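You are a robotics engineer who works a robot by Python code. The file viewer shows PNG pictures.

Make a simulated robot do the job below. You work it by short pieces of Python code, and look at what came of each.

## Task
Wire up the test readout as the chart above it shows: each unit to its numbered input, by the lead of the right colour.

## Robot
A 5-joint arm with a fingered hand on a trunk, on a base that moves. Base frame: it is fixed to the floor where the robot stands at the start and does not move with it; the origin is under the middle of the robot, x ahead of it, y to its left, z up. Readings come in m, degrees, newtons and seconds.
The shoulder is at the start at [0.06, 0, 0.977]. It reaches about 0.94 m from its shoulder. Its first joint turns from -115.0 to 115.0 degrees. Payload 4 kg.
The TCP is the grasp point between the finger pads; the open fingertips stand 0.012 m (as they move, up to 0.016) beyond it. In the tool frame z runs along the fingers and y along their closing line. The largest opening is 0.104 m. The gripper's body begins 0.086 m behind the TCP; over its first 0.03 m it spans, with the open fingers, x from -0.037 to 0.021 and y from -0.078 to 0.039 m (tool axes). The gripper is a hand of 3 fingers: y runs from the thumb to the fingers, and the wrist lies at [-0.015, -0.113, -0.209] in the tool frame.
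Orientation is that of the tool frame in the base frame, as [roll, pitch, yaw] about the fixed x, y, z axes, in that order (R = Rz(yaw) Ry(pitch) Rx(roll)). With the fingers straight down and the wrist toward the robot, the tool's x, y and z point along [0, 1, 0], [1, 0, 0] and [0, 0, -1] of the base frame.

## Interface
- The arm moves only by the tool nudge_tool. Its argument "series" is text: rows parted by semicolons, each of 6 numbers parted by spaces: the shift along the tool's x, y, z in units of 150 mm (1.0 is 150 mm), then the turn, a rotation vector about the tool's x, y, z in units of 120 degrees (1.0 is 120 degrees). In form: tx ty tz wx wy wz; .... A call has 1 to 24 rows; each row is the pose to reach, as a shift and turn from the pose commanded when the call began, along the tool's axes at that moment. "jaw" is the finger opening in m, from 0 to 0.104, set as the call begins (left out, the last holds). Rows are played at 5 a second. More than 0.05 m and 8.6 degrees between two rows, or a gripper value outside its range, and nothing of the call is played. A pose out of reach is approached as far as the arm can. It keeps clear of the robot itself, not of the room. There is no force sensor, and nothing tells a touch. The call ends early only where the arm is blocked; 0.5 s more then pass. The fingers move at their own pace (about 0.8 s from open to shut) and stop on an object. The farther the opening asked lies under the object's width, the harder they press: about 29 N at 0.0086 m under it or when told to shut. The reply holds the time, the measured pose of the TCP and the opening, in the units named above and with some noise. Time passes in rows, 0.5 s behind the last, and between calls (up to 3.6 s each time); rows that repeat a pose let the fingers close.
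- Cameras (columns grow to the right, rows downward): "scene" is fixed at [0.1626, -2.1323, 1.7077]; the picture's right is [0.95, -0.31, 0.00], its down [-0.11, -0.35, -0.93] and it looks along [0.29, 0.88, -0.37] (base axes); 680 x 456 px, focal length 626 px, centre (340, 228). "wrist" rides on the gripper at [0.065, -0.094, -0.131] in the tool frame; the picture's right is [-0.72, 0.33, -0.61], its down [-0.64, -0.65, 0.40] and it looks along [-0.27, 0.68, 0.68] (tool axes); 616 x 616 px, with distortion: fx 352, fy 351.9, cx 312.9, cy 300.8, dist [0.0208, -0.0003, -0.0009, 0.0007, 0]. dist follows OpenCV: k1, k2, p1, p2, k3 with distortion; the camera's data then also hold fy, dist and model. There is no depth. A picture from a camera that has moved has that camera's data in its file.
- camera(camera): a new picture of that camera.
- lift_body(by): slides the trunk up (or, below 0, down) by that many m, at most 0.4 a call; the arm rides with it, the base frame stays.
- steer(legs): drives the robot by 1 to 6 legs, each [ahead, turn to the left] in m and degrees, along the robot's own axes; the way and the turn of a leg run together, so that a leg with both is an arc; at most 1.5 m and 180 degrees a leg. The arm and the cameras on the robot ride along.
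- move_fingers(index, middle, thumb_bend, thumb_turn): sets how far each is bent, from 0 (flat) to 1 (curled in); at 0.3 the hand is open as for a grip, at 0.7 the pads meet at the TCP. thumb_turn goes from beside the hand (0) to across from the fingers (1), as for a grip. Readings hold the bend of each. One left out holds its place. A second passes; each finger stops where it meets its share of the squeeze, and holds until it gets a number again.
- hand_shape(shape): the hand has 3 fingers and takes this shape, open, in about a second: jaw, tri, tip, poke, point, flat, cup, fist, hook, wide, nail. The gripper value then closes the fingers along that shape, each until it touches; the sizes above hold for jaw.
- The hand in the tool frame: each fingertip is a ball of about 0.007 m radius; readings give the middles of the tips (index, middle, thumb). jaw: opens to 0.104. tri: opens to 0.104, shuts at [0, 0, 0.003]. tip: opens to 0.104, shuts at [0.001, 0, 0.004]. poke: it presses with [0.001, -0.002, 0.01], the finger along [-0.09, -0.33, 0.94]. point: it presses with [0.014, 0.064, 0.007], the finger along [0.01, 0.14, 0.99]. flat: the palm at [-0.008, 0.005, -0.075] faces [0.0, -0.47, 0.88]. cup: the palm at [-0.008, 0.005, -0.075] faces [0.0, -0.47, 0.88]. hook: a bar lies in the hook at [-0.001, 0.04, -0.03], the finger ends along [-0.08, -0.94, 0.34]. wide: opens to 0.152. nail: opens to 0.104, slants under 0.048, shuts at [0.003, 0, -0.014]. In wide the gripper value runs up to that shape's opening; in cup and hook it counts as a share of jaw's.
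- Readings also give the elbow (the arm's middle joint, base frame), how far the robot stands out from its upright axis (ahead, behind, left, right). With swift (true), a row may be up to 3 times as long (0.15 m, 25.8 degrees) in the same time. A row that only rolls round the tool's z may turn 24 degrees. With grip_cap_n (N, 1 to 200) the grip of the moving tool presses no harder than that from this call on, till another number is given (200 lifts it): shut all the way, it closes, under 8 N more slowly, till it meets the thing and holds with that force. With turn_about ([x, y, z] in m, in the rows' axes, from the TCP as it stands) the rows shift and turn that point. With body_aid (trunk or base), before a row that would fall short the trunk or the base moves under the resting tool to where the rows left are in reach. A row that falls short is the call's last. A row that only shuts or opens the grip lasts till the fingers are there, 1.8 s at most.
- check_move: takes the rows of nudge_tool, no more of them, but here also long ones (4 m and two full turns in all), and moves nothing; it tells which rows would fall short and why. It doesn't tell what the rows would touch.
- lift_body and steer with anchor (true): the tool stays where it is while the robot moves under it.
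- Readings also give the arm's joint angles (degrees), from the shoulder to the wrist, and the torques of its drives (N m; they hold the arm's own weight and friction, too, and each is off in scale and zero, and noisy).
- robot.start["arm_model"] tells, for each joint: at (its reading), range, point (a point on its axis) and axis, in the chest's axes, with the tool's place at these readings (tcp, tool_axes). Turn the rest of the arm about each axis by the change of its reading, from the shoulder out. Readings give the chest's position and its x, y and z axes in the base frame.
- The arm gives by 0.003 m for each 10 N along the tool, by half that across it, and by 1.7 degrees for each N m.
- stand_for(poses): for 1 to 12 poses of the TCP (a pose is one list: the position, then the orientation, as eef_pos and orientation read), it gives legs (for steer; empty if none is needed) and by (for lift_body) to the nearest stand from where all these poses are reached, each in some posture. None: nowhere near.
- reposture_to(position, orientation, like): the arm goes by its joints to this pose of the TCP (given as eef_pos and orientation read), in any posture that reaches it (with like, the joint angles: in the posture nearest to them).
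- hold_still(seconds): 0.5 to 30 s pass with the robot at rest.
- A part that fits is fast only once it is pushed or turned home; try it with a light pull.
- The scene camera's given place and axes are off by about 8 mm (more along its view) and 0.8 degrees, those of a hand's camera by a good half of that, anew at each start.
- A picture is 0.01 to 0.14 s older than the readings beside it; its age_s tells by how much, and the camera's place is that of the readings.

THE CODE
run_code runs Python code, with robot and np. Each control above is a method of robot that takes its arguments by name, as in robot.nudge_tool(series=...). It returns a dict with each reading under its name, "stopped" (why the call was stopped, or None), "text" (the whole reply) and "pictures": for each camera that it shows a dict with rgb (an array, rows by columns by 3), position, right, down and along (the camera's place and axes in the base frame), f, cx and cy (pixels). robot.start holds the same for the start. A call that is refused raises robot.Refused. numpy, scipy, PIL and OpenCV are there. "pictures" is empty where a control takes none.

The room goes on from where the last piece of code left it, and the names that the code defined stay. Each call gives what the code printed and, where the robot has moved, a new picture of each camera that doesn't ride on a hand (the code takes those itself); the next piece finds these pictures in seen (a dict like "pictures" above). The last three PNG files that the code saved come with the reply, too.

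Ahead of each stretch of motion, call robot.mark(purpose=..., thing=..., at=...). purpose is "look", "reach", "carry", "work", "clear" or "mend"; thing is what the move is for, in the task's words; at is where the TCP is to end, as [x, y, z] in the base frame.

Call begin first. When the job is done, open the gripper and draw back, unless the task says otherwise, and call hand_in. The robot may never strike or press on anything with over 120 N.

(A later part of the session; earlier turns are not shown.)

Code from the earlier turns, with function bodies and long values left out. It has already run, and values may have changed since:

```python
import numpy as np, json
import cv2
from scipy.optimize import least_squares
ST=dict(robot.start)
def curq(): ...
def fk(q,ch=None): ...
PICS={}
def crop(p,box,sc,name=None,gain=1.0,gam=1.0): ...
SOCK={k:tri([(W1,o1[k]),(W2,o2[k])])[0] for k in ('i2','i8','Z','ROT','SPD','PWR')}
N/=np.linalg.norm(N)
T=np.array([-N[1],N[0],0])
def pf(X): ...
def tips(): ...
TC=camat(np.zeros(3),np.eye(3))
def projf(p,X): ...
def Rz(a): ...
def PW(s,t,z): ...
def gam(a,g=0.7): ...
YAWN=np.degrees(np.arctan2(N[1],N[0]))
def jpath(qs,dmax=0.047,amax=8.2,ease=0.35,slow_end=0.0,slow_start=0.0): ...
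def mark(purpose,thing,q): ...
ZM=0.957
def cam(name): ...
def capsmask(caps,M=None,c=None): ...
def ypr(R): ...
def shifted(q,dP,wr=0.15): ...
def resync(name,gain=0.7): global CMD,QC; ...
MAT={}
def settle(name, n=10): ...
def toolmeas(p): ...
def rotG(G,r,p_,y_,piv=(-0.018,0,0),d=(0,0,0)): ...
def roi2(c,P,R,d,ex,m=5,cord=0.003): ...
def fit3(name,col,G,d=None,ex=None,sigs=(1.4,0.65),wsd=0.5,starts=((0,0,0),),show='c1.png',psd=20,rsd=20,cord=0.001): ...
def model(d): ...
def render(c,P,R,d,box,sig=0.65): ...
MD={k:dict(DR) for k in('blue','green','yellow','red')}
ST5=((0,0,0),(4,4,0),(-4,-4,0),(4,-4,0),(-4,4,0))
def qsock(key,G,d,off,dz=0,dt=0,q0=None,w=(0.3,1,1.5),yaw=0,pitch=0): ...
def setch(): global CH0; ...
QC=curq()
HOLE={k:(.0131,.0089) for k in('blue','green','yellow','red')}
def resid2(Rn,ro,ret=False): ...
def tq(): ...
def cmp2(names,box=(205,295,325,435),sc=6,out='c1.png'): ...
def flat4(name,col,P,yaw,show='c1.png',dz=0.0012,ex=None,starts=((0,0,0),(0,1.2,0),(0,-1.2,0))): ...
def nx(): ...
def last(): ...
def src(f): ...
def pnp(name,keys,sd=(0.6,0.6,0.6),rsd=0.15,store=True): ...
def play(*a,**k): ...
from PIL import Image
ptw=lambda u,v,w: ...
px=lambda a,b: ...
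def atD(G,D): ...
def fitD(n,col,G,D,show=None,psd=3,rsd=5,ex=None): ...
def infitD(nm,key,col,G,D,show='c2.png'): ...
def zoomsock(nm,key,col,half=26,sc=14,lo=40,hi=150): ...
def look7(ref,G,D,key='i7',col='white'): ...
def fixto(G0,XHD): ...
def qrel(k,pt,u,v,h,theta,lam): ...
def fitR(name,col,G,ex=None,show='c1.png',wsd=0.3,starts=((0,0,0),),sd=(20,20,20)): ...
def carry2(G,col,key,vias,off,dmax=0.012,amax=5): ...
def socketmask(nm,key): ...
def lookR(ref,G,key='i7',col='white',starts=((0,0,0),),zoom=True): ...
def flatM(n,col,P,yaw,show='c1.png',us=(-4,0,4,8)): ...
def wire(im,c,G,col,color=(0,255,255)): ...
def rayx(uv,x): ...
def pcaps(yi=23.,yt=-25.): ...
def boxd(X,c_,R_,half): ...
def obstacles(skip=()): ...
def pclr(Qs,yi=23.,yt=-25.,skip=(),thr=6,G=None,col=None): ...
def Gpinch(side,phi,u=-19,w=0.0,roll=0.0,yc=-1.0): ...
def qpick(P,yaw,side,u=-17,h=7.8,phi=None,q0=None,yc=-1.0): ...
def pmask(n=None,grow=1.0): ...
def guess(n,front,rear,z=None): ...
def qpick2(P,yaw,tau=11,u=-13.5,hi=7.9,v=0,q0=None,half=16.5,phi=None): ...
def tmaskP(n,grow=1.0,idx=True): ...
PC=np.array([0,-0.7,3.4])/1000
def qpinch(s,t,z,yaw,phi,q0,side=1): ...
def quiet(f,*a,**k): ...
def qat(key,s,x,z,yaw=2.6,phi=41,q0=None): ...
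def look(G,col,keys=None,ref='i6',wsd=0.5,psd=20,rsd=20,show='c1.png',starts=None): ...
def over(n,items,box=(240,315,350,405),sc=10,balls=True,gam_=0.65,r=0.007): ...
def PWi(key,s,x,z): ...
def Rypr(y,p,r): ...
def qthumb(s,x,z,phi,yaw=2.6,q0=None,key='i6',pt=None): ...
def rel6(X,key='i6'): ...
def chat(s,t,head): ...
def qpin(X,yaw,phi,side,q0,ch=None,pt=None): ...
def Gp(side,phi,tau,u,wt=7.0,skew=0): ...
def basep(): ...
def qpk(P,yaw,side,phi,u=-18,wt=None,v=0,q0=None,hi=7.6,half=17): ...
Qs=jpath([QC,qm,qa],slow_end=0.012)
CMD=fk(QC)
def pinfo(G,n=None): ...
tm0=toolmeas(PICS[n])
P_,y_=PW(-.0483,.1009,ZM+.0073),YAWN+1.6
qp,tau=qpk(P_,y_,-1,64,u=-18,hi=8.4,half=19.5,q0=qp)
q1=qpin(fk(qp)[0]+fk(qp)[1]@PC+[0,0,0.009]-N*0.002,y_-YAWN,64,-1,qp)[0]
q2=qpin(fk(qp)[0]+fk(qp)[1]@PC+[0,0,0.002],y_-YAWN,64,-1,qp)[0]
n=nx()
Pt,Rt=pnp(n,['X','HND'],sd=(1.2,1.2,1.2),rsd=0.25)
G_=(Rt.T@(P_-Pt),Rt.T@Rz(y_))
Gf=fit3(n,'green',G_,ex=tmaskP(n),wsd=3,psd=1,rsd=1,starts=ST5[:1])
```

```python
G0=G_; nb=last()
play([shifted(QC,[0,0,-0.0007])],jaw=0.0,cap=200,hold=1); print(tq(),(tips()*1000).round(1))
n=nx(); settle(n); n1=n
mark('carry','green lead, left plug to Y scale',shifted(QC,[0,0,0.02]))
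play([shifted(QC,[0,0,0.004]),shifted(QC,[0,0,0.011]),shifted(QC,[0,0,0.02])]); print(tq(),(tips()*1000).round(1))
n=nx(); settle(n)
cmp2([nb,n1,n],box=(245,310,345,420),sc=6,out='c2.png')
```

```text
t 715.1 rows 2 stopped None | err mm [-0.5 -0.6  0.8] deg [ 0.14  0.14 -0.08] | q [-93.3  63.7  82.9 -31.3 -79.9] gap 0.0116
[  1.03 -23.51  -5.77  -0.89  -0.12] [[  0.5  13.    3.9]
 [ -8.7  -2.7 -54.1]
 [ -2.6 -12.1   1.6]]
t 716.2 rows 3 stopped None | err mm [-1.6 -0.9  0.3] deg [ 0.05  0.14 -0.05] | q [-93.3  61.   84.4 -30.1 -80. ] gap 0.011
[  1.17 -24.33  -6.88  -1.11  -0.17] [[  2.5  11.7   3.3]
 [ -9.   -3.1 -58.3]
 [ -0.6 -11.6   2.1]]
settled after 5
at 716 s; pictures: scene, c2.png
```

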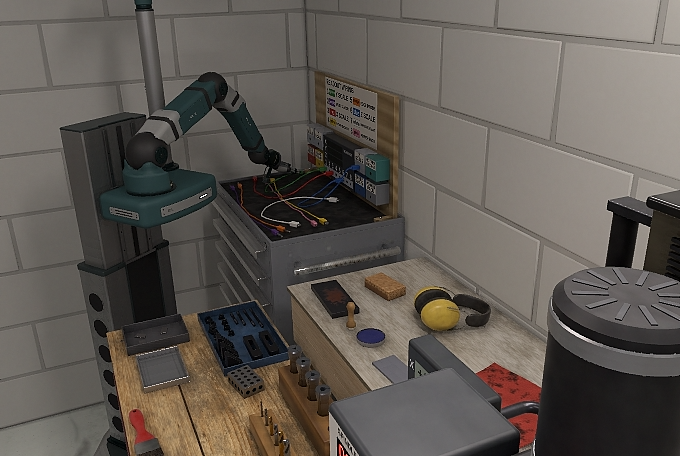

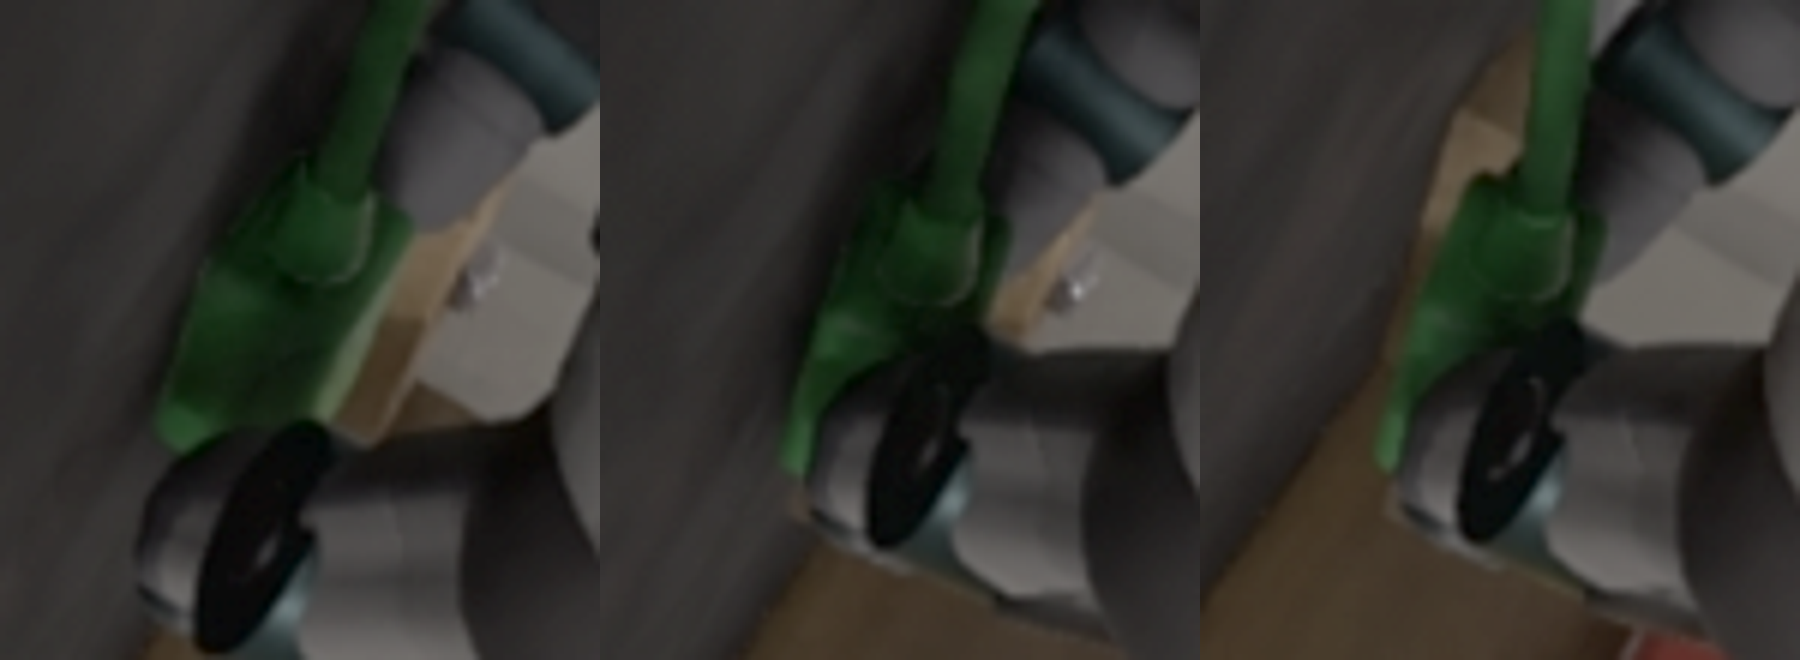

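```python
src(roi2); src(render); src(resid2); print(ST5)
n=last()
M=tmaskP(n); im=np.array(crop(PICS[n],(245,310,345,420),9,gam=0.6)); cs,_=cv2.findContours(M,cv2.RETR_LIST,cv2.CHAIN_APPROX_NONE); cv2.drawContours(im,[((c_-[245,310]+.5)*9).astype(np.int32) for c_ in cs],-1,(0,255,255),1); Image.fromarray(im).save('c2.png')
for r0 in (0,-10,10):
    Gf=fit3(n,'green',rotG(G0,r0,0,0,d=(0,0,0.5)),ex=M,wsd=3,starts=ST5[:3]); pinfo(Gf)
```

```text
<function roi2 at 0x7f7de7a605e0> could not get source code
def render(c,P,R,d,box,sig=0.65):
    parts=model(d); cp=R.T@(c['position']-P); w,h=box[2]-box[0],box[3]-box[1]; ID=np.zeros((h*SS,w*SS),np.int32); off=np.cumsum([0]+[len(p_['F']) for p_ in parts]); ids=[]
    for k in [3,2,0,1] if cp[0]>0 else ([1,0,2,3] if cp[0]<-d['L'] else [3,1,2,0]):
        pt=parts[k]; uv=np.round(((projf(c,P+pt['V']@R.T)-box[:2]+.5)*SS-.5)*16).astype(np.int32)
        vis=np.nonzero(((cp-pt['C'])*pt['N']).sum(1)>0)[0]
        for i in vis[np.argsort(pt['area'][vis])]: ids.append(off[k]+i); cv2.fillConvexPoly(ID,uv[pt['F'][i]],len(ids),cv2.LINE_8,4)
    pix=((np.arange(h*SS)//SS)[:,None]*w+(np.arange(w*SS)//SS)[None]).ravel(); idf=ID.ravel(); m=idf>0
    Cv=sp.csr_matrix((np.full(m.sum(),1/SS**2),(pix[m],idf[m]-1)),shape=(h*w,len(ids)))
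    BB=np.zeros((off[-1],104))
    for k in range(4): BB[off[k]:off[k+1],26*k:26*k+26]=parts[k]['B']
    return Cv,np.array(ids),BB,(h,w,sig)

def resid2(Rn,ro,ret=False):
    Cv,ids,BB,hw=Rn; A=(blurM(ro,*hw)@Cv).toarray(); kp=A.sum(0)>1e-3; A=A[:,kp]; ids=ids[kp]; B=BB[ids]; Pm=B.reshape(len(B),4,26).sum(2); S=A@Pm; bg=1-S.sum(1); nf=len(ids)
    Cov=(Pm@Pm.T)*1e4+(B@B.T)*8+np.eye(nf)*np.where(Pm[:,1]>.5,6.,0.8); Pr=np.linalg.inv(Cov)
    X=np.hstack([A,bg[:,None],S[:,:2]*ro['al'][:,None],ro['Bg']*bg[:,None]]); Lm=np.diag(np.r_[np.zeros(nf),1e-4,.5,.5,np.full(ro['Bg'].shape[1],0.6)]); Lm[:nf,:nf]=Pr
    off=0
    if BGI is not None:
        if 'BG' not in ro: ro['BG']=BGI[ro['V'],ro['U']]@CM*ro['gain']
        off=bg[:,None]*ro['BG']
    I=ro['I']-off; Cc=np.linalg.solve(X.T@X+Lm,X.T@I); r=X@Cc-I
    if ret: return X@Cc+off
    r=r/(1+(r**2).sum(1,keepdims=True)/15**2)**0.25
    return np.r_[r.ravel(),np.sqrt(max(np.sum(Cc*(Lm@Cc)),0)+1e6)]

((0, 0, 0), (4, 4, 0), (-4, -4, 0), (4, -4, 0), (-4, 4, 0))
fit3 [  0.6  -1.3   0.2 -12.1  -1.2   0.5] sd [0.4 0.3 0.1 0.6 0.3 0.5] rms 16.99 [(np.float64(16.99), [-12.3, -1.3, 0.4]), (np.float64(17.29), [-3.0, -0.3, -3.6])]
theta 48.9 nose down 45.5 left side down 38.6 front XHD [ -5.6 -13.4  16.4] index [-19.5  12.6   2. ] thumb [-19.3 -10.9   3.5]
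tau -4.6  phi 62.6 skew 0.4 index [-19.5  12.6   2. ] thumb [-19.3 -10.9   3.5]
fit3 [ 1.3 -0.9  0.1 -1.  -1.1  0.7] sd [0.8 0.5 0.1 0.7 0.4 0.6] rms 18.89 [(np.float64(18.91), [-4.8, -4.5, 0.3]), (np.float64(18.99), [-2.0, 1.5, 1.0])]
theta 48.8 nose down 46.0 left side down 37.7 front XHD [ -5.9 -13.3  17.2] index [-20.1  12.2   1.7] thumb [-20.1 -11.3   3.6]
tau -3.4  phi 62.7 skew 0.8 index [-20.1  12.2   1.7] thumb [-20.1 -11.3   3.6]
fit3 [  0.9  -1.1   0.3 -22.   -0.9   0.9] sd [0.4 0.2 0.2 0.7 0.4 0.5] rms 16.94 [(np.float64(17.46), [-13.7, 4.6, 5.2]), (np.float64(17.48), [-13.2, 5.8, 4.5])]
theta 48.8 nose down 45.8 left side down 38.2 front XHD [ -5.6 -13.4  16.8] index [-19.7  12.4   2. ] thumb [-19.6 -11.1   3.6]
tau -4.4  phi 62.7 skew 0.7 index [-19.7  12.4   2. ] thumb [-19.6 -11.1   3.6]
at 716 s; pictures: c2.png, c1.png
```

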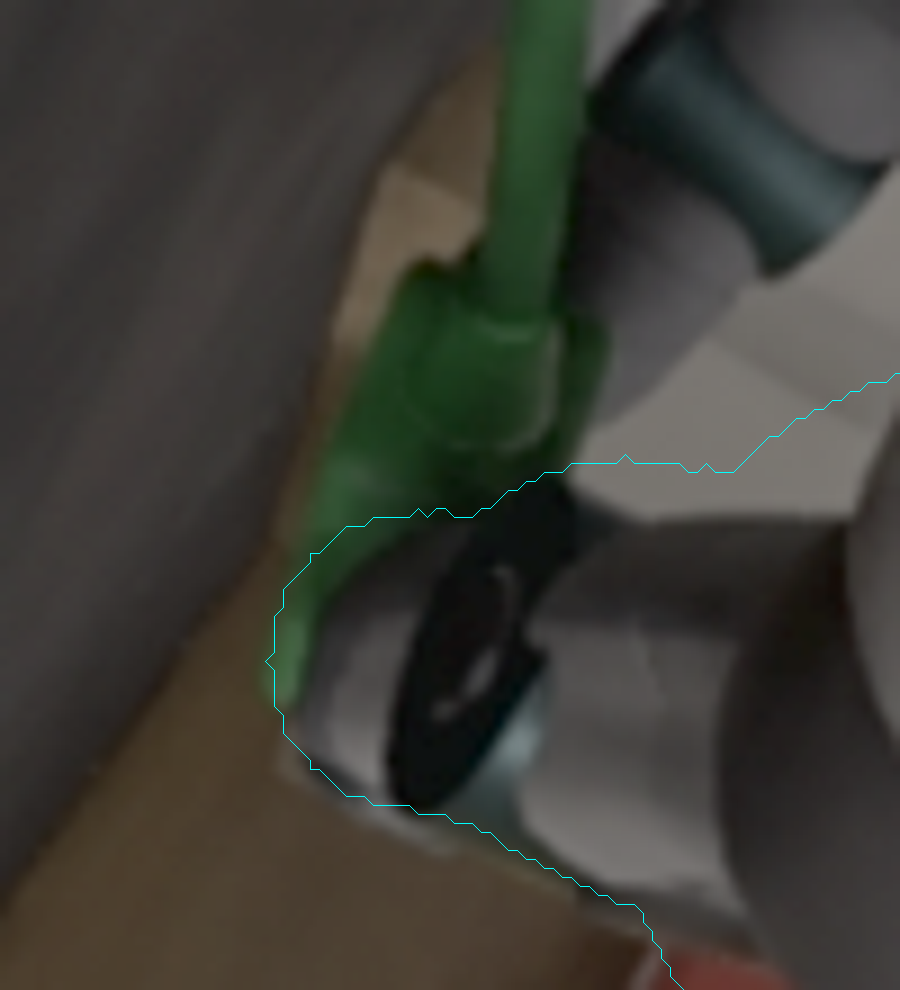

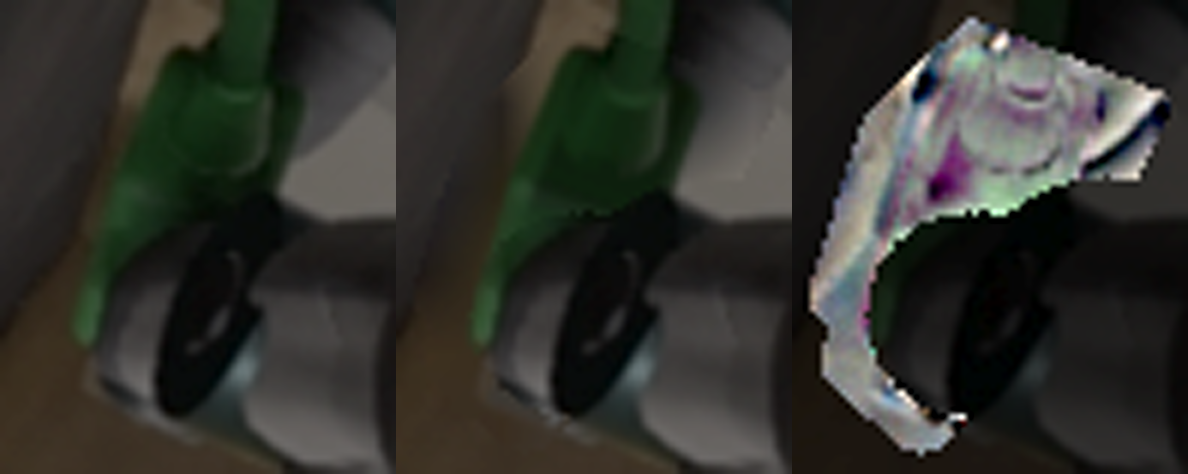

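```python
G1=Gf; n1=last()
play([shifted(QC,[0,0,0.005])],cap=7,hold=1); print(tq(),(tips()*1000).round(1))
n=nx(); settle(n)
def tmaskP(n,grow=1.0,dz=0.0,dx=0.0):
    tp_=np.array(PICS[n]['st']['fingertips']); caps=[(A+[dx/1000,0,dz/1000],B,r*grow,r*grow) for nm,A,B,r in pcaps(tp_[0,1]*1000,tp_[2,1]*1000) if nm[:2] in('th',)]
    return capsmask(caps)
Gf=fit3(n,'green',rotG(G1,5,0,0),ex=tmaskP(n,dz=-1),wsd=3,starts=ST5[:3]); pinfo(Gf)
cmp2([nb,n1,n],box=(245,310,345,420),sc=6,out='c2.png')
```

```text
t 717.1 rows 2 stopped None | err mm [-0.1 -0.9  0.2] deg [ 0.09  0.1  -0.01] | q [-93.3  60.4  84.6 -29.7 -80. ] gap 0.014
[  1.14 -23.49  -6.45  -1.21  -0.18] [[  0.1  12.7   4.7]
 [ -7.7  -2.2 -57.8]
 [  2.7 -13.3   2.1]]
fit3 [-3.8 -0.5 -1.2  8.3  2.3  3.1] sd [0.4 0.3 0.1 0.6 0.4 0.5] rms 17.30 [(np.float64(17.51), [4.0, -2.1, -2.1]), (np.float64(17.54), [4.6, -2.5, -1.1])]
theta 49.2 nose down 49.7 left side down 29.5 front XHD [ -2.2 -11.4  15.1] index [-12.9  14.1   1.8] thumb [-18.1 -11.5   4.5]
tau 8.8  phi 65.0 skew 3.9 index [-12.9  14.1   1.8] thumb [-18.1 -11.5   4.5]
at 717 s; pictures: scene, c1.png, c2.png
```

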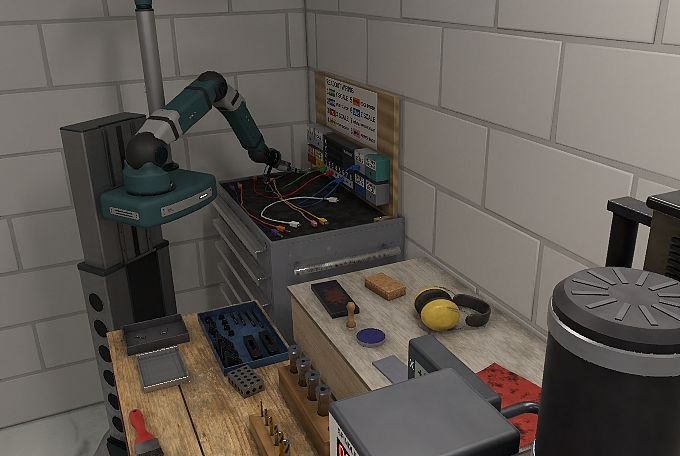

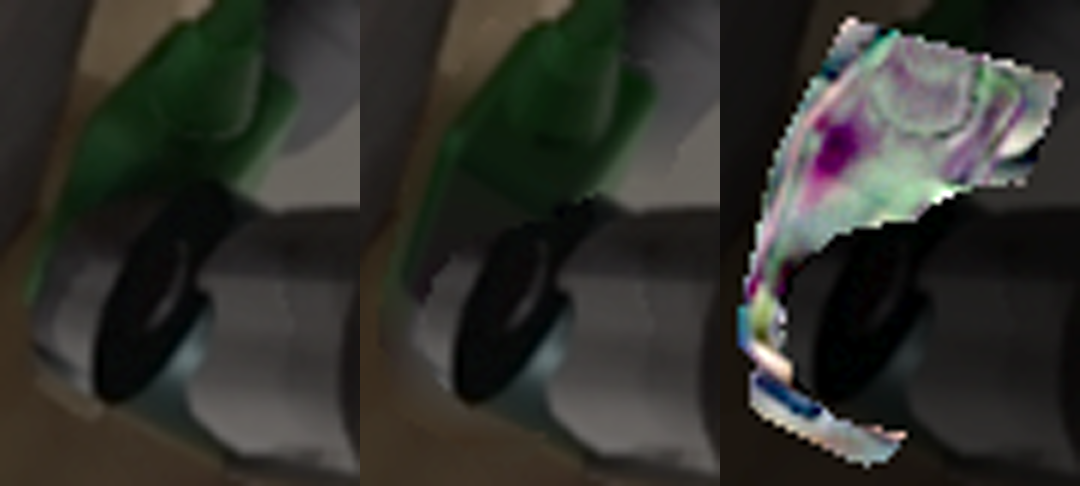

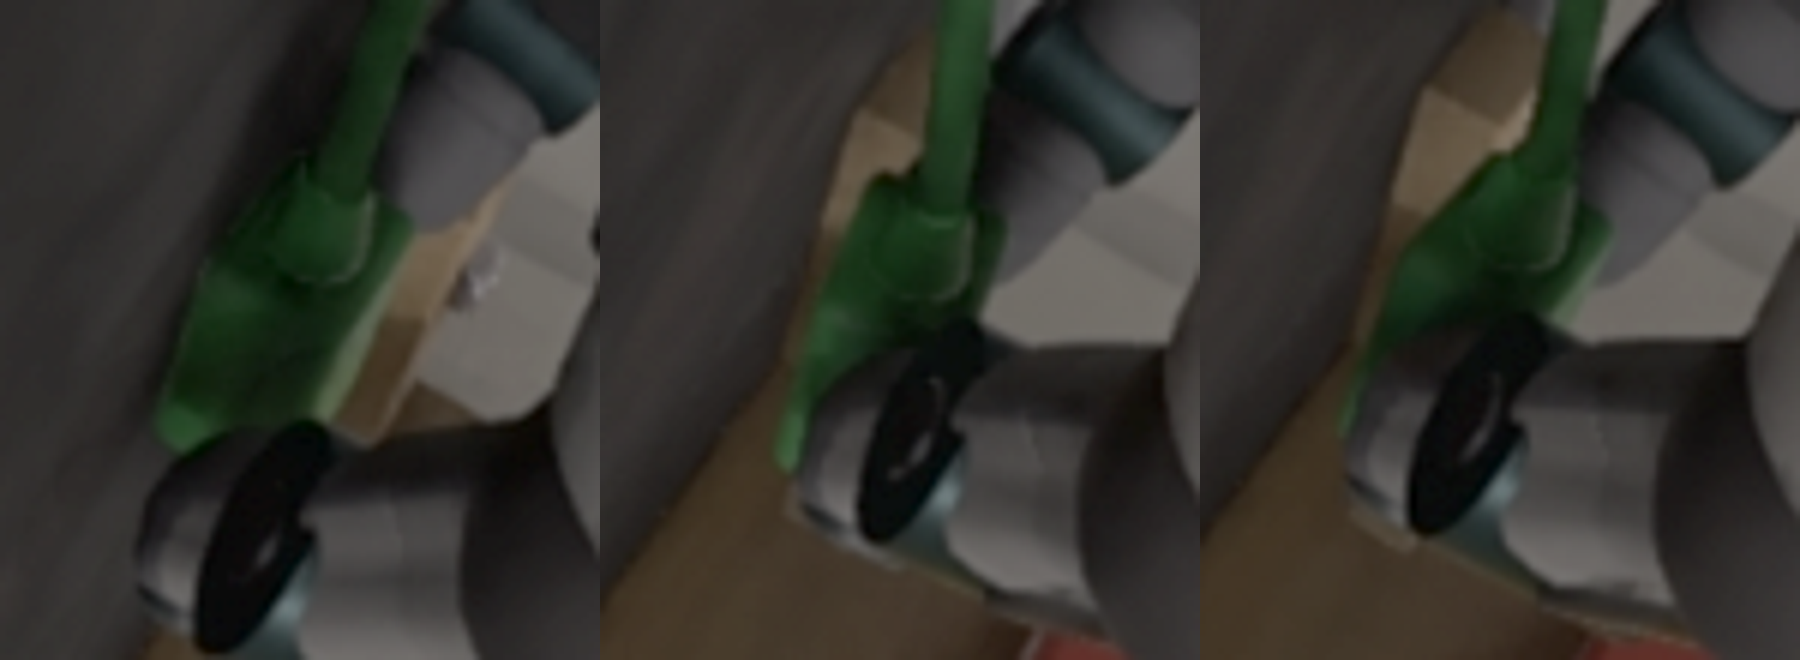

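```python
Gg=rotG(G0,2,0,0,d=(0,0,0)); pinfo(Gg)
q0_=[-88,48,91,-29,-79]
qz,e=qsock('Y',Gg,MD['green'],0.010,q0=q0_,w=(1,1,1)); print(qz.round(1),e)
qv,e=qsock('Y',Gg,MD['green'],0.035,dz=-0.045,dt=0.022,q0=q0_,w=(1,1,1)); print(qv.round(1),e)
Qs=jpath([QC,qv,qz],dmax=0.03,slow_start=0.01,slow_end=0.008); print(len(Qs),pclr(Qs,13,-13.5,skip=('greenL',),thr=12,G=Gg,col='green'))
mark('carry','green lead, left plug to Y scale',qz); play(Qs); MAT.pop('greenL')
print(setch()); CMD=fk(QC)
n=nx(); settle(n); print((tips()*1000).round(1),tq())
Image.fromarray(gam(PICS[n]['rgb'],0.75)).resize((1232,1232),Image.LANCZOS).save('c2.png')
cmp2(['w373',n],box=(245,310,345,420),sc=8,out='c1.png')
```

```text
tau 9.6  phi 63.9 skew 0.1 index [-16.7  12.6   1. ] thumb [-20.2 -13.3   4.1]
[-88.2  44.1  92.3 -19.8 -82.9] [-0.9 -0.6 -2.1]
[-90.6  48.   94.  -25.5 -81.8] [-0.1 -0.1 -0.2]
7 [(10.0, 'nose', 'panel', 6)]
t 719.0 rows 7 stopped None | err mm [-1.   0.4  0.4] deg [-0.03 -0.    0.11] | q [-88.3  44.   92.3 -19.7 -83. ] gap 0.0121
(array([ 0.1252, -0.2865,  1.25  ]), np.float64(-48.03))
[[  0.1  12.7   4.7]
 [ -7.7  -2.2 -57.8]
 [  1.9 -12.    2.3]] [  1.13 -21.66  -7.05  -1.26  -0.17]
at 719 s; pictures: scene, c2.png, c1.png
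```

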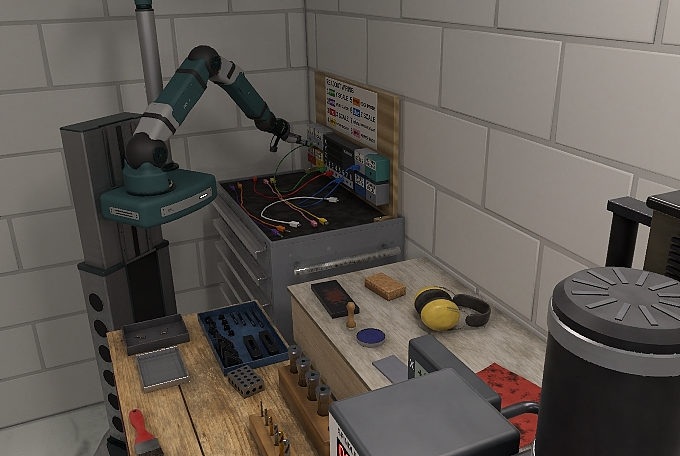

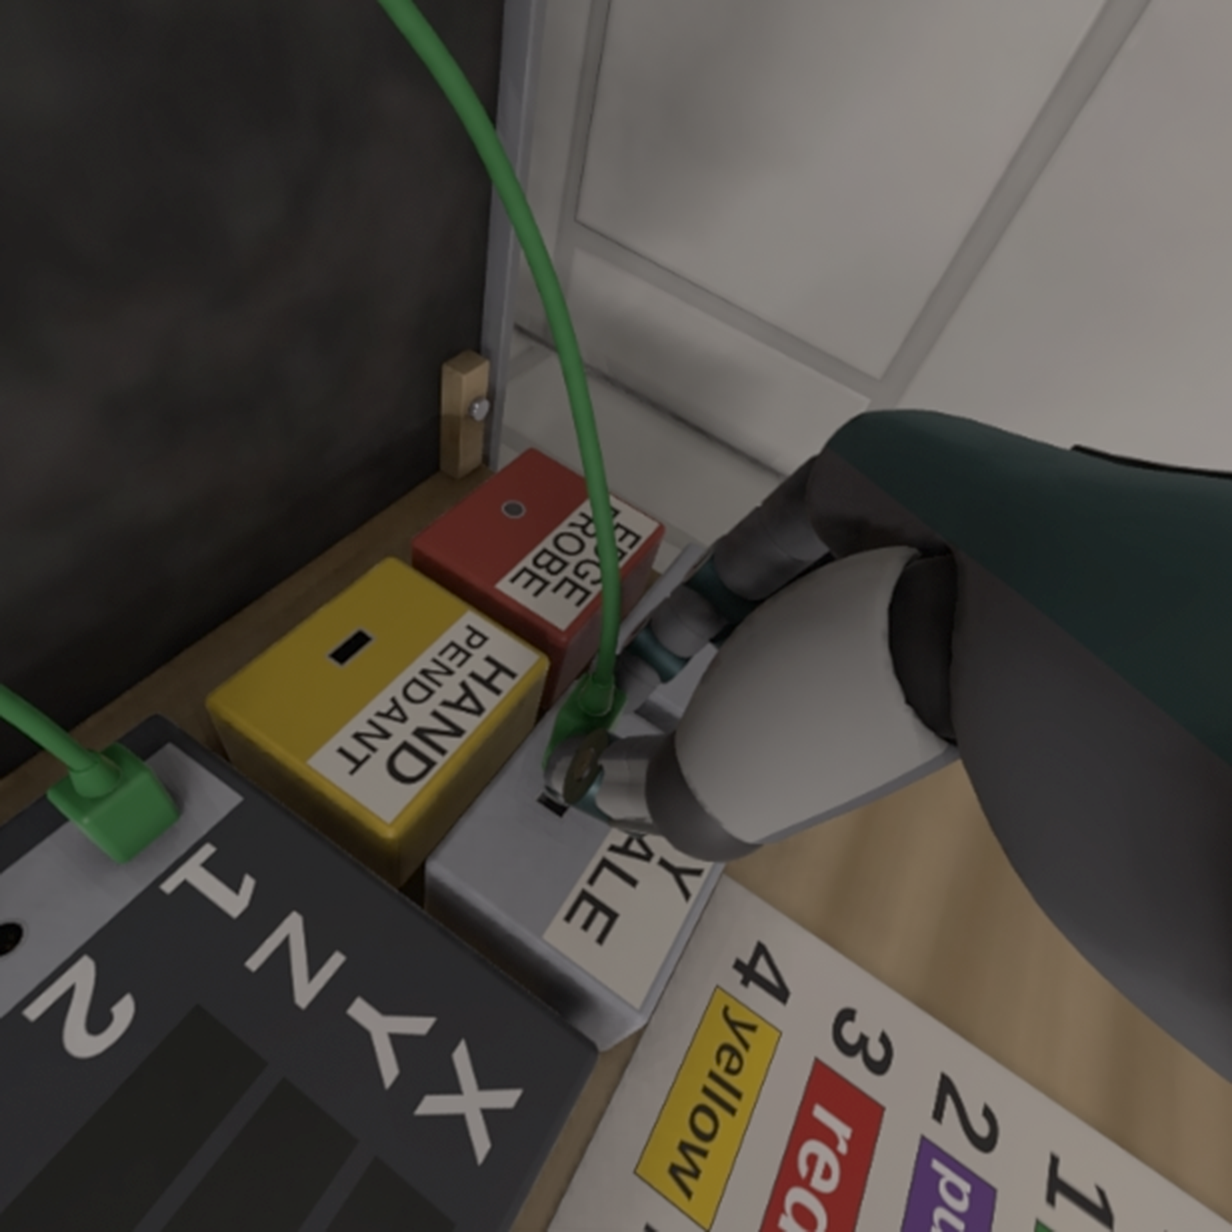

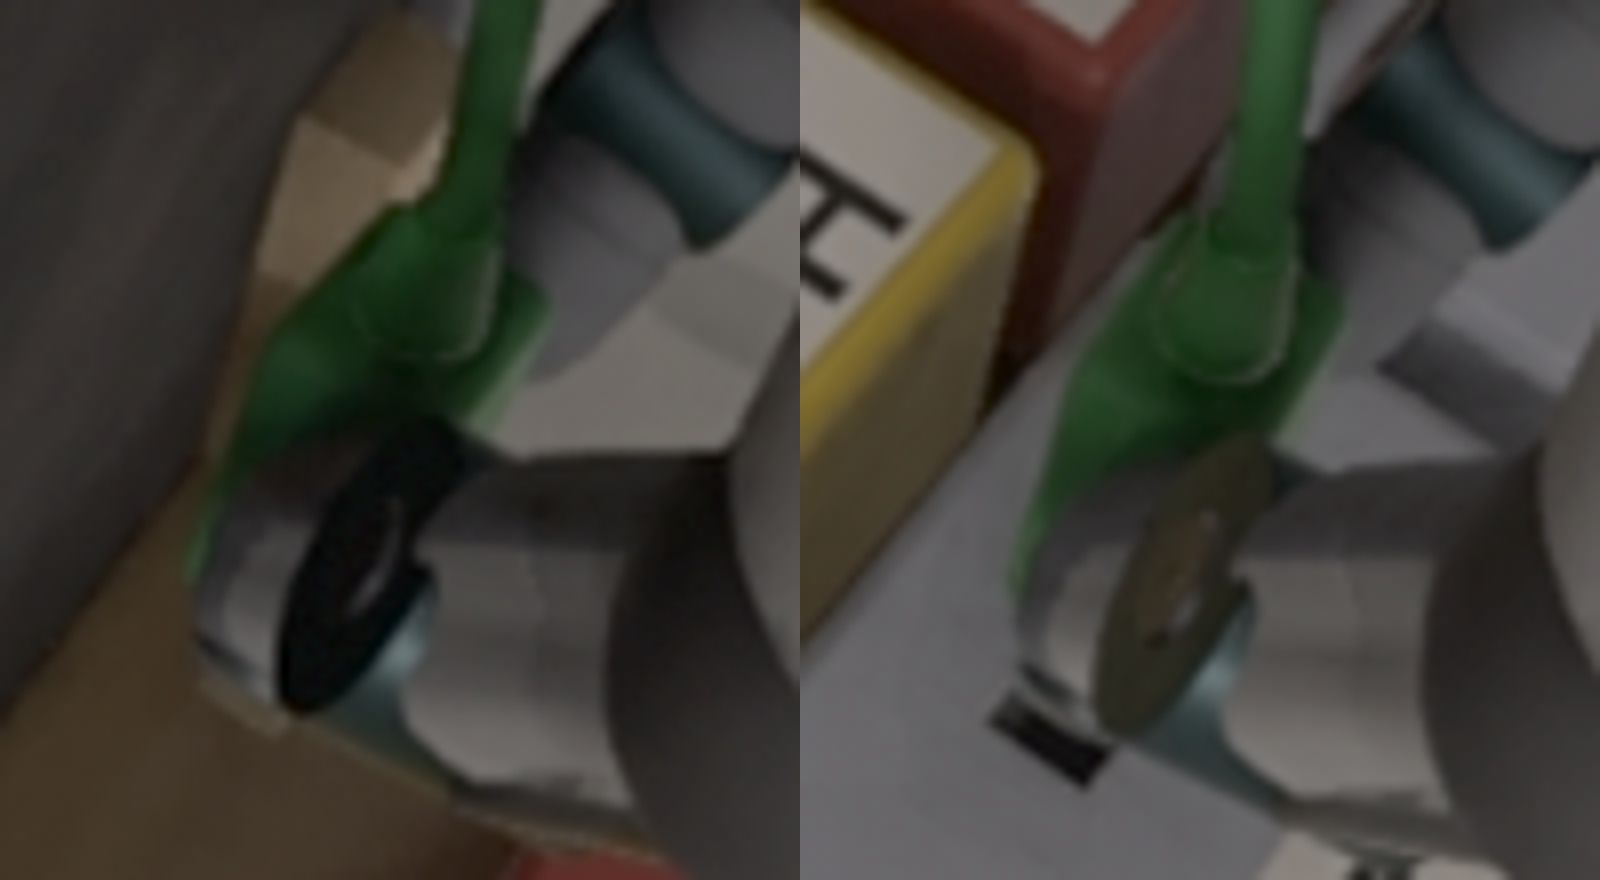

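```python
n=last(); print(n); tm0=toolmeas(PICS[n]); print('meas-cmd',(pf(tm0[0])-pf(CMD[0]))*1000)
Pt,Rt=pnp(n,['EDG','HND'],sd=(1,1,1),rsd=0.2)
im=np.array(crop(PICS[n],(255,325,335,420),12,gain=2.2,gam=0.9)); 
for x in range(255,335,5): cv2.putText(im,str(x),((x-255)*12+2,12),0,0.4,(255,255,0)); 
for y in range(325,420,5): cv2.putText(im,str(y),(2,(y-325)*12+10),0,0.4,(255,255,0))
for x in range(255,335,5):
    for y in range(325,420,5): cv2.circle(im,((x-255)*12+6,(y-325)*12+6),1,(255,255,0),-1)
Image.fromarray(im).save('c1.png')
def hole(im,n,key,col,box,sc,color=(255,128,0)):
    w,h=HOLE[col]; rect=SOCK[key]+np.array([[-1,-1],[1,-1],[1,1],[-1,1]])*[w/2,h/2]@np.array([T,[0,0,1]]); cv2.polylines(im,[np.round((projf(cam(n),rect)-box[:2]+.5)*sc).astype(np.int32)],True,color,1,cv2.LINE_AA); return im
bx=(255,325,335,420); Image.fromarray(hole(over(n,[((Pt+Rt@Gg[0],Rt@Gg[1]),'green',(0,255,255))],box=bx,sc=12,balls=False,gam_=0.55),n,'Y','green',bx,12)).save('c2.png')
```

```text
w374
meas-cmd [-0.6974  0.8119  0.4833]
pnp [ 0.09 -0.78  0.01  0.02 -0.   -0.03] res px [ 0.04  0.01 -0.04  0.01]
at 719 s; pictures: c1.png, c2.png
```

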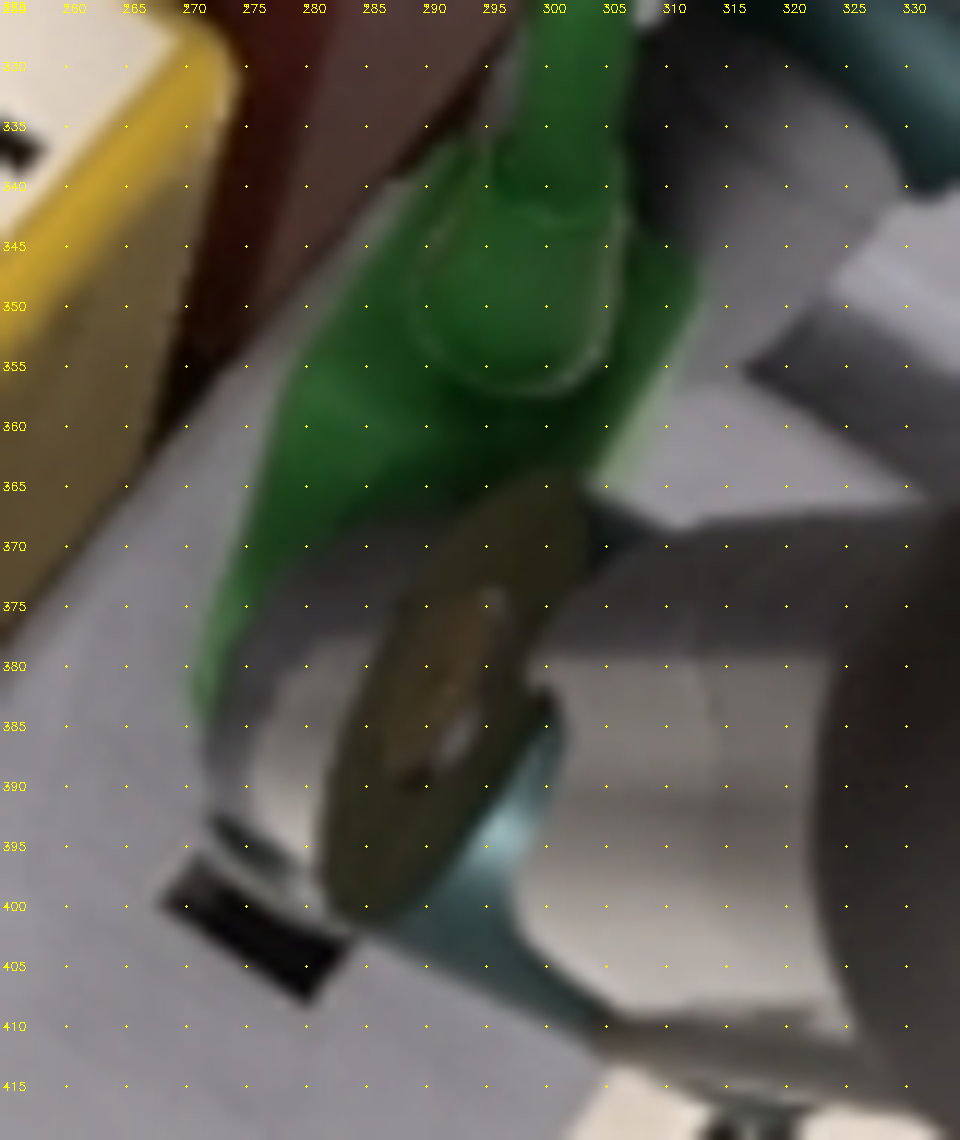

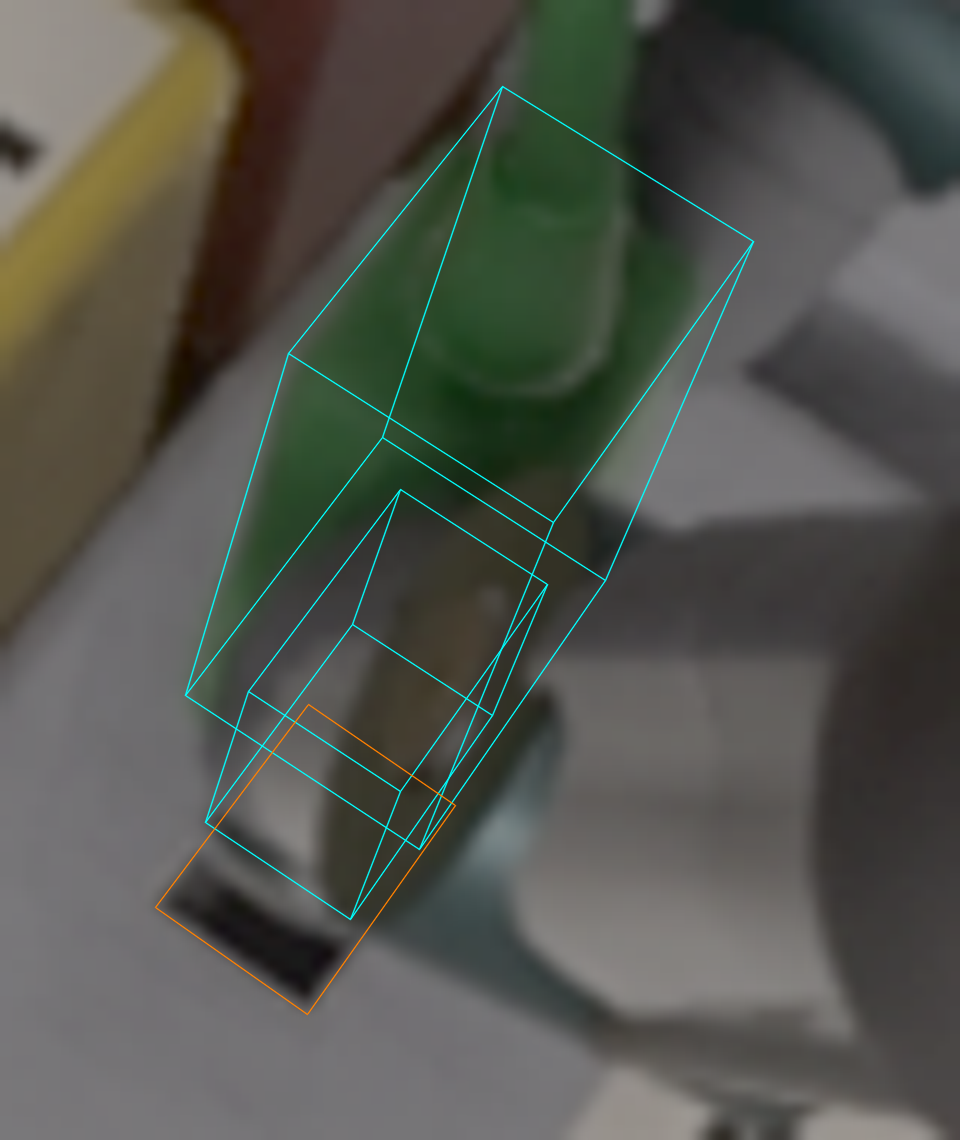

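```python
THP=np.array([(271.3,387),(271.3,392),(273,395.2),(279,399.6),(281.5,400),(285,402.5),(305,413),(330,420),(345,400),(345,362),(329,366),(311,367.3),(306,365.5),(302,362.8),(298,363.5),(294,365.8),(288,366.3),(282.5,368),(277,372),(273.5,377.5),(272,382)])
def polymask(P,sh=(0,0),g=0.5):
    M=np.zeros((616*4,616*4),np.uint8); cv2.fillPoly(M,[np.round((P+sh+.5)*4-.5).astype(np.int32)],1); k=int(round(g*4))*2+1
    return (cv2.resize(cv2.dilate(M,cv2.getStructuringElement(cv2.MORPH_ELLIPSE,(k,k))).astype(np.float32),(616,616),interpolation=cv2.INTER_AREA)>0.2).astype(np.uint8)
def holemask(n,key,col,g=0.0006):
    w,h=HOLE[col]; rect=SOCK[key]+np.array([[-1,-1],[1,-1],[1,1],[-1,1]])*[w/2+g,h/2+g]@np.array([T,[0,0,1]]); return polymask(projf(cam(n),rect),g=0.3)
ex=polymask(THP)
for st in ((0,0,0),(-4,0,0)):
    Gf=fit3(n,'green',rotG(Gg,*st),ex=ex|holemask(n,'Y','green'),wsd=3,starts=ST5[:5]); pinfo(Gf); print(ypr(Rz(YAWN).T@Rt@Gf[1]),rel6(Pt+Rt@(Gf[0]+Gf[1]@[.0128,0,0]),'Y').round(1))
Image.fromarray(hole(over(n,[((Pt+Rt@Gf[0],Rt@Gf[1]),'green',(0,255,255))],box=bx,sc=12,balls=False,gam_=0.55),n,'Y','green',bx,12)).save('c2.png')
```

```text
fit3 [ -8.2  -5.1   0.5 -10.6   1.2   2.4] sd [0.6 0.3 0.1 0.9 0.4 0.8] rms 18.01 [(np.float64(18.07), [-8.5, 1.3, -0.1]), (np.float64(18.14), [-2.2, 0.5, -0.2]), (np.float64(18.17), [-5.4, 2.2, -0.5]), (np.float64(18.17), [-6.7, 2.6, -1.3])]
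theta 49.8 nose down 48.5 left side down 35.0 front XHD [ -0.3 -11.4   8.8] index [-7.8 16.8  3.9] thumb [-11.9  -7.7   2.8]
tau -1.1  phi 64.6 skew 2.7 index [-7.8 16.8  3.9] thumb [-11.9  -7.7   2.8]
[  0.3   0.6 -11.5] [-18.9   3.4   0.3]
fit3 [-7.4 -4.8  0.1 -5.8  0.7  1.7] sd [0.6 0.3 0.1 1.  0.4 0.8] rms 18.03 [(np.float64(18.06), [-5.7, 1.1, 1.4]), (np.float64(18.11), [0.7, 1.1, 2.1]), (np.float64(18.12), [-2.9, 1.5, -0.1]), (np.float64(18.17), [-1.2, 2.2, 0.7])]
theta 50.0 nose down 47.7 left side down 35.4 front XHD [ -0.8 -11.8   9.4] index [-8.8 16.7  3.5] thumb [-12.6  -7.9   2.8]
tau -0.3  phi 64.4 skew 1.9 index [-8.8 16.7  3.5] thumb [-12.6  -7.9   2.8]
[ -0.4   0.2 -10.7] [-18.1   3.6   0.5]
at 719 s; pictures: c1.png, c2.png
```

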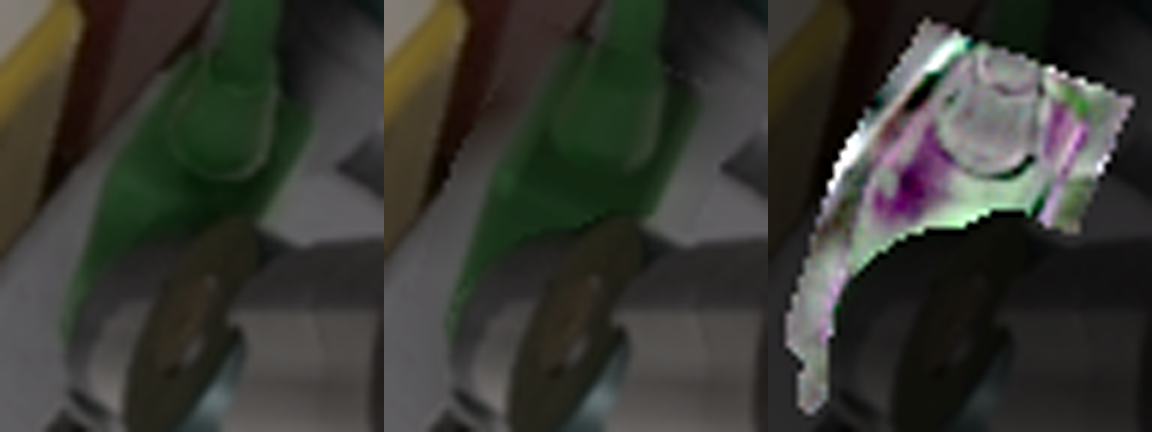

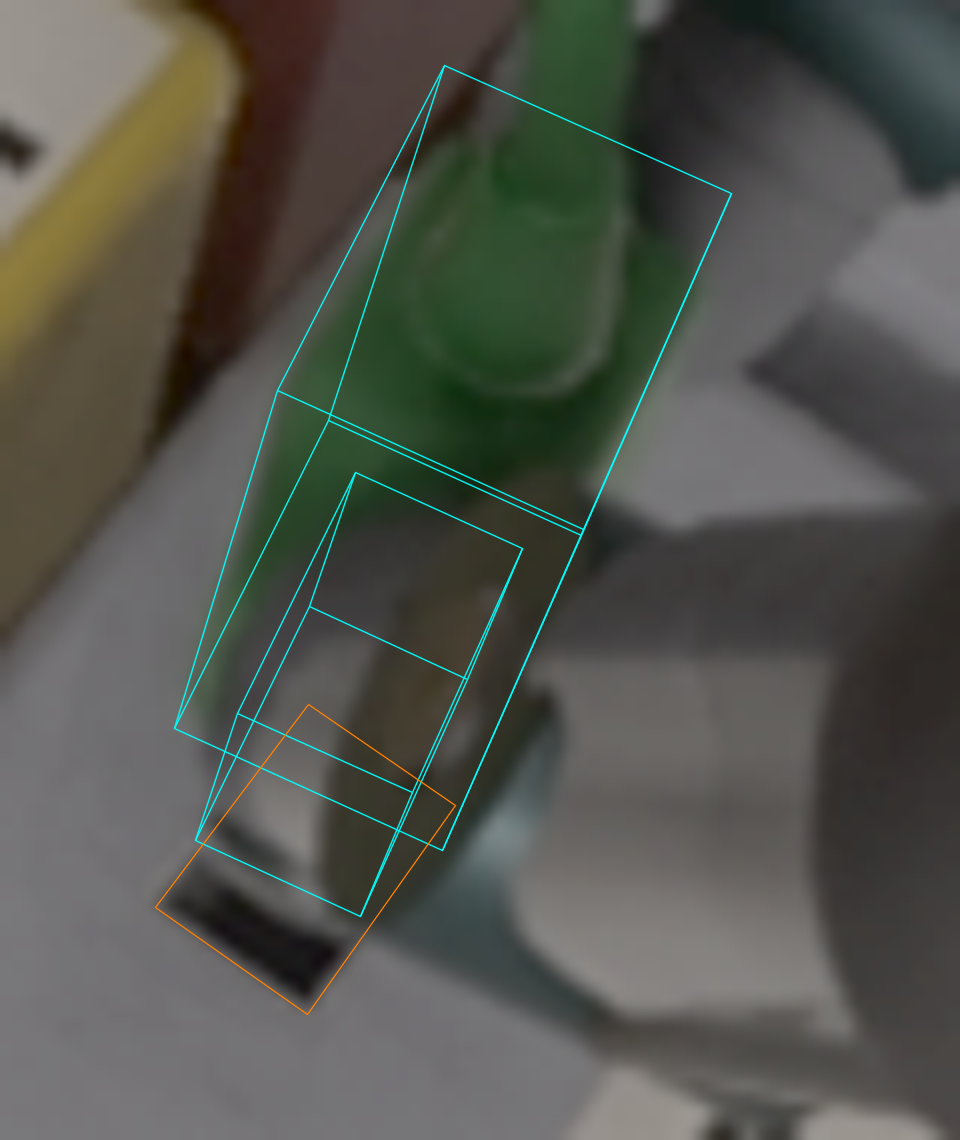

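```python
from scipy.spatial import ConvexHull
def hullpx(G,d,k,c=None):
    uv=projf(c or TC,G[0]+model(d)[k]['V']@G[1].T); return uv[ConvexHull(uv).vertices]
def sdist(H,X):
    A=H; B=np.roll(H,-1,0); E_=B-A; L_=np.linalg.norm(E_,axis=1); ok=L_>1e-3; Nn=np.stack([E_[:,1],-E_[:,0]],1)[ok]/L_[ok,None]
    return ((X[:,None]-A[ok][None])*Nn[None]).sum(2).max(1)
def edgepts(n,G,d,k,ex,others=(),half=2.6,step=1.2,minc=7):
    H=hullpx(G,d,k); Hc=np.vstack([H,H[:1]]); s_=np.r_[0,np.cumsum(np.linalg.norm(np.diff(Hc,axis=0),axis=1))]; ss=np.arange(0,s_[-1],step)
    at=lambda a:np.stack([np.interp(a%s_[-1],s_,Hc[:,0]),np.interp(a%s_[-1],s_,Hc[:,1])],1); X=at(ss); Tn=at(ss+.8)-at(ss-.8); Tn/=np.linalg.norm(Tn,axis=1)[:,None]; Nn=np.stack([Tn[:,1],-Tn[:,0]],1)
    I=PICS[n]['rgb'].astype(np.float32); ts=np.arange(-half-1.4,half+1.41,0.2); out=[]
    oh=[hullpx(G,d,j) for j in others]
    for x,nn in zip(X,Nn):
        if any(sdist(h,x[None])[0]<1.5 for h in oh): continue
        Q=(x+ts[:,None]*nn).astype(np.float32); qi=np.round(Q).astype(int); bad=ex[qi[:,1],qi[:,0]]>0
        if bad[np.abs(ts)<=1.3].any(): continue
        p=cv2.remap(I,Q[None,:,0],Q[None,:,1],cv2.INTER_CUBIC)[0]; pc=p-p.mean(1,keepdims=True)*0.5
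        g=np.linalg.norm(pc[8:]-pc[:-8],axis=1); g[bad[8:]|bad[:-8]]=0; tg=ts[4:-4]; sc=g*np.exp(-tg**2/(2*(half*.8)**2)); i=np.argmax(sc)
        while 0<i<len(g)-1 and max(g[i-1],g[i+1])>g[i]: i+=1 if g[i+1]>g[i-1] else -1
        if g[i]<minc or i in(0,len(g)-1) or g[i-1]==0 or g[i+1]==0: continue
        dd=0.5*(g[i-1]-g[i+1])/(g[i-1]-2*g[i]+g[i+1]-1e-9); out.append(x+(tg[i]+0.2*dd)*nn)
    return np.array(out).reshape(-1,2)
def efit(n,col,G,ex,nose=None,sd=(2,0.5,2,8,6,3),piv=(-0.018,0,0),halves=(2.6,1.8,1.3),box=(255,325,335,420),sc=11,show='c1.png',autonose=False,key=None):
    "outline fit about the prior G; nose: pixels on the nose's outline"
    d=MD[col]; po=lambda x:rotG(G,x[3],x[4],x[5],piv=piv,d=x[:3]); x=np.zeros(6); nose=np.zeros((0,2)) if nose is None else np.array(nose,float)
    for h in halves:
        Xb=edgepts(n,po(x),d,0,ex,others=(1,2,3),half=h); Xn=np.vstack([nose,edgepts(n,po(x),d,1,ex,others=(0,),half=h)]) if autonose else nose
        def f(x):
            r=np.r_[sdist(hullpx(po(x),d,0),Xb)/0.5,sdist(hullpx(po(x),d,1),Xn)/0.4 if len(Xn) else []]; return np.r_[r/(1+r**2/1.5)**.25,x/sd]
        r=least_squares(f,x,diff_step=None,x_scale=[1,1,1,2,2,2],jac='3-point'); x=r.x
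    sdv=np.sqrt(np.diag(np.linalg.inv(r.jac.T@r.jac))); Gn=po(x); print('efit',x.round(1),'sd',sdv.round(1),'n',len(Xb),len(Xn),'rms px %.2f'%np.sqrt(np.mean(sdist(hullpx(Gn,d,0),Xb)**2))); pinfo(Gn,n)
    if show:
        im=np.array(crop(PICS[n],box,sc,gam=0.55)); px=lambda U:np.round((U-box[:2]+.5)*sc).astype(np.int32)
        for k in (0,1,2): cv2.polylines(im,[px(hullpx(Gn,d,k))],True,(0,255,255),1,cv2.LINE_AA)
        for u in px(np.vstack([Xb,Xn])): cv2.circle(im,tuple(int(a) for a in u),2,(255,0,255),-1)
        if key: hole(im,n,key,col,box,sc)
        Image.fromarray(im).save(show)
    return Gn
def where(n,G,col,key):
    Pt,Rt=toolmeas(PICS[n]); e=rel6(Pt+Rt@(G[0]+G[1]@[MD[col]['Ln'],0,0]),key); print('tip (s,right,up)',e.round(2),'ypr',ypr(Rz(YAWN).T@Rt@G[1])); return e
print([ (p_['V'].min(0)*1000).round(1).tolist() for p_ in model(MD['green'])])
Gf=efit(n,'green',Gg,ex,nose=[(273.3,397.3),(276,399.3),(279,401.3)],key='Y'); where(n,Gf,'green','Y')
```

```text
[[-28.2, -8.1, -6.1], [0.0, -6.3, -4.0], [-37.0, -4.2, -4.2], [-49.0, -2.3, -2.3]]
efit [ 1.2 -0.2 -0.7 -5.6  0.4 -3.5] sd [0.7 0.4 0.1 0.6 0.4 0.6] n 56 3 rms px 0.40
tau 4.0  phi 64.9 skew -3.3 index [-18.7  12.5   2.9] thumb [-20.2 -12.3   4. ]
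tip (s,right,up) [-9.44  2.07 -0.35] ypr [-5.5 -0.3 -6.5]
at 719 s; pictures: c1.png
```

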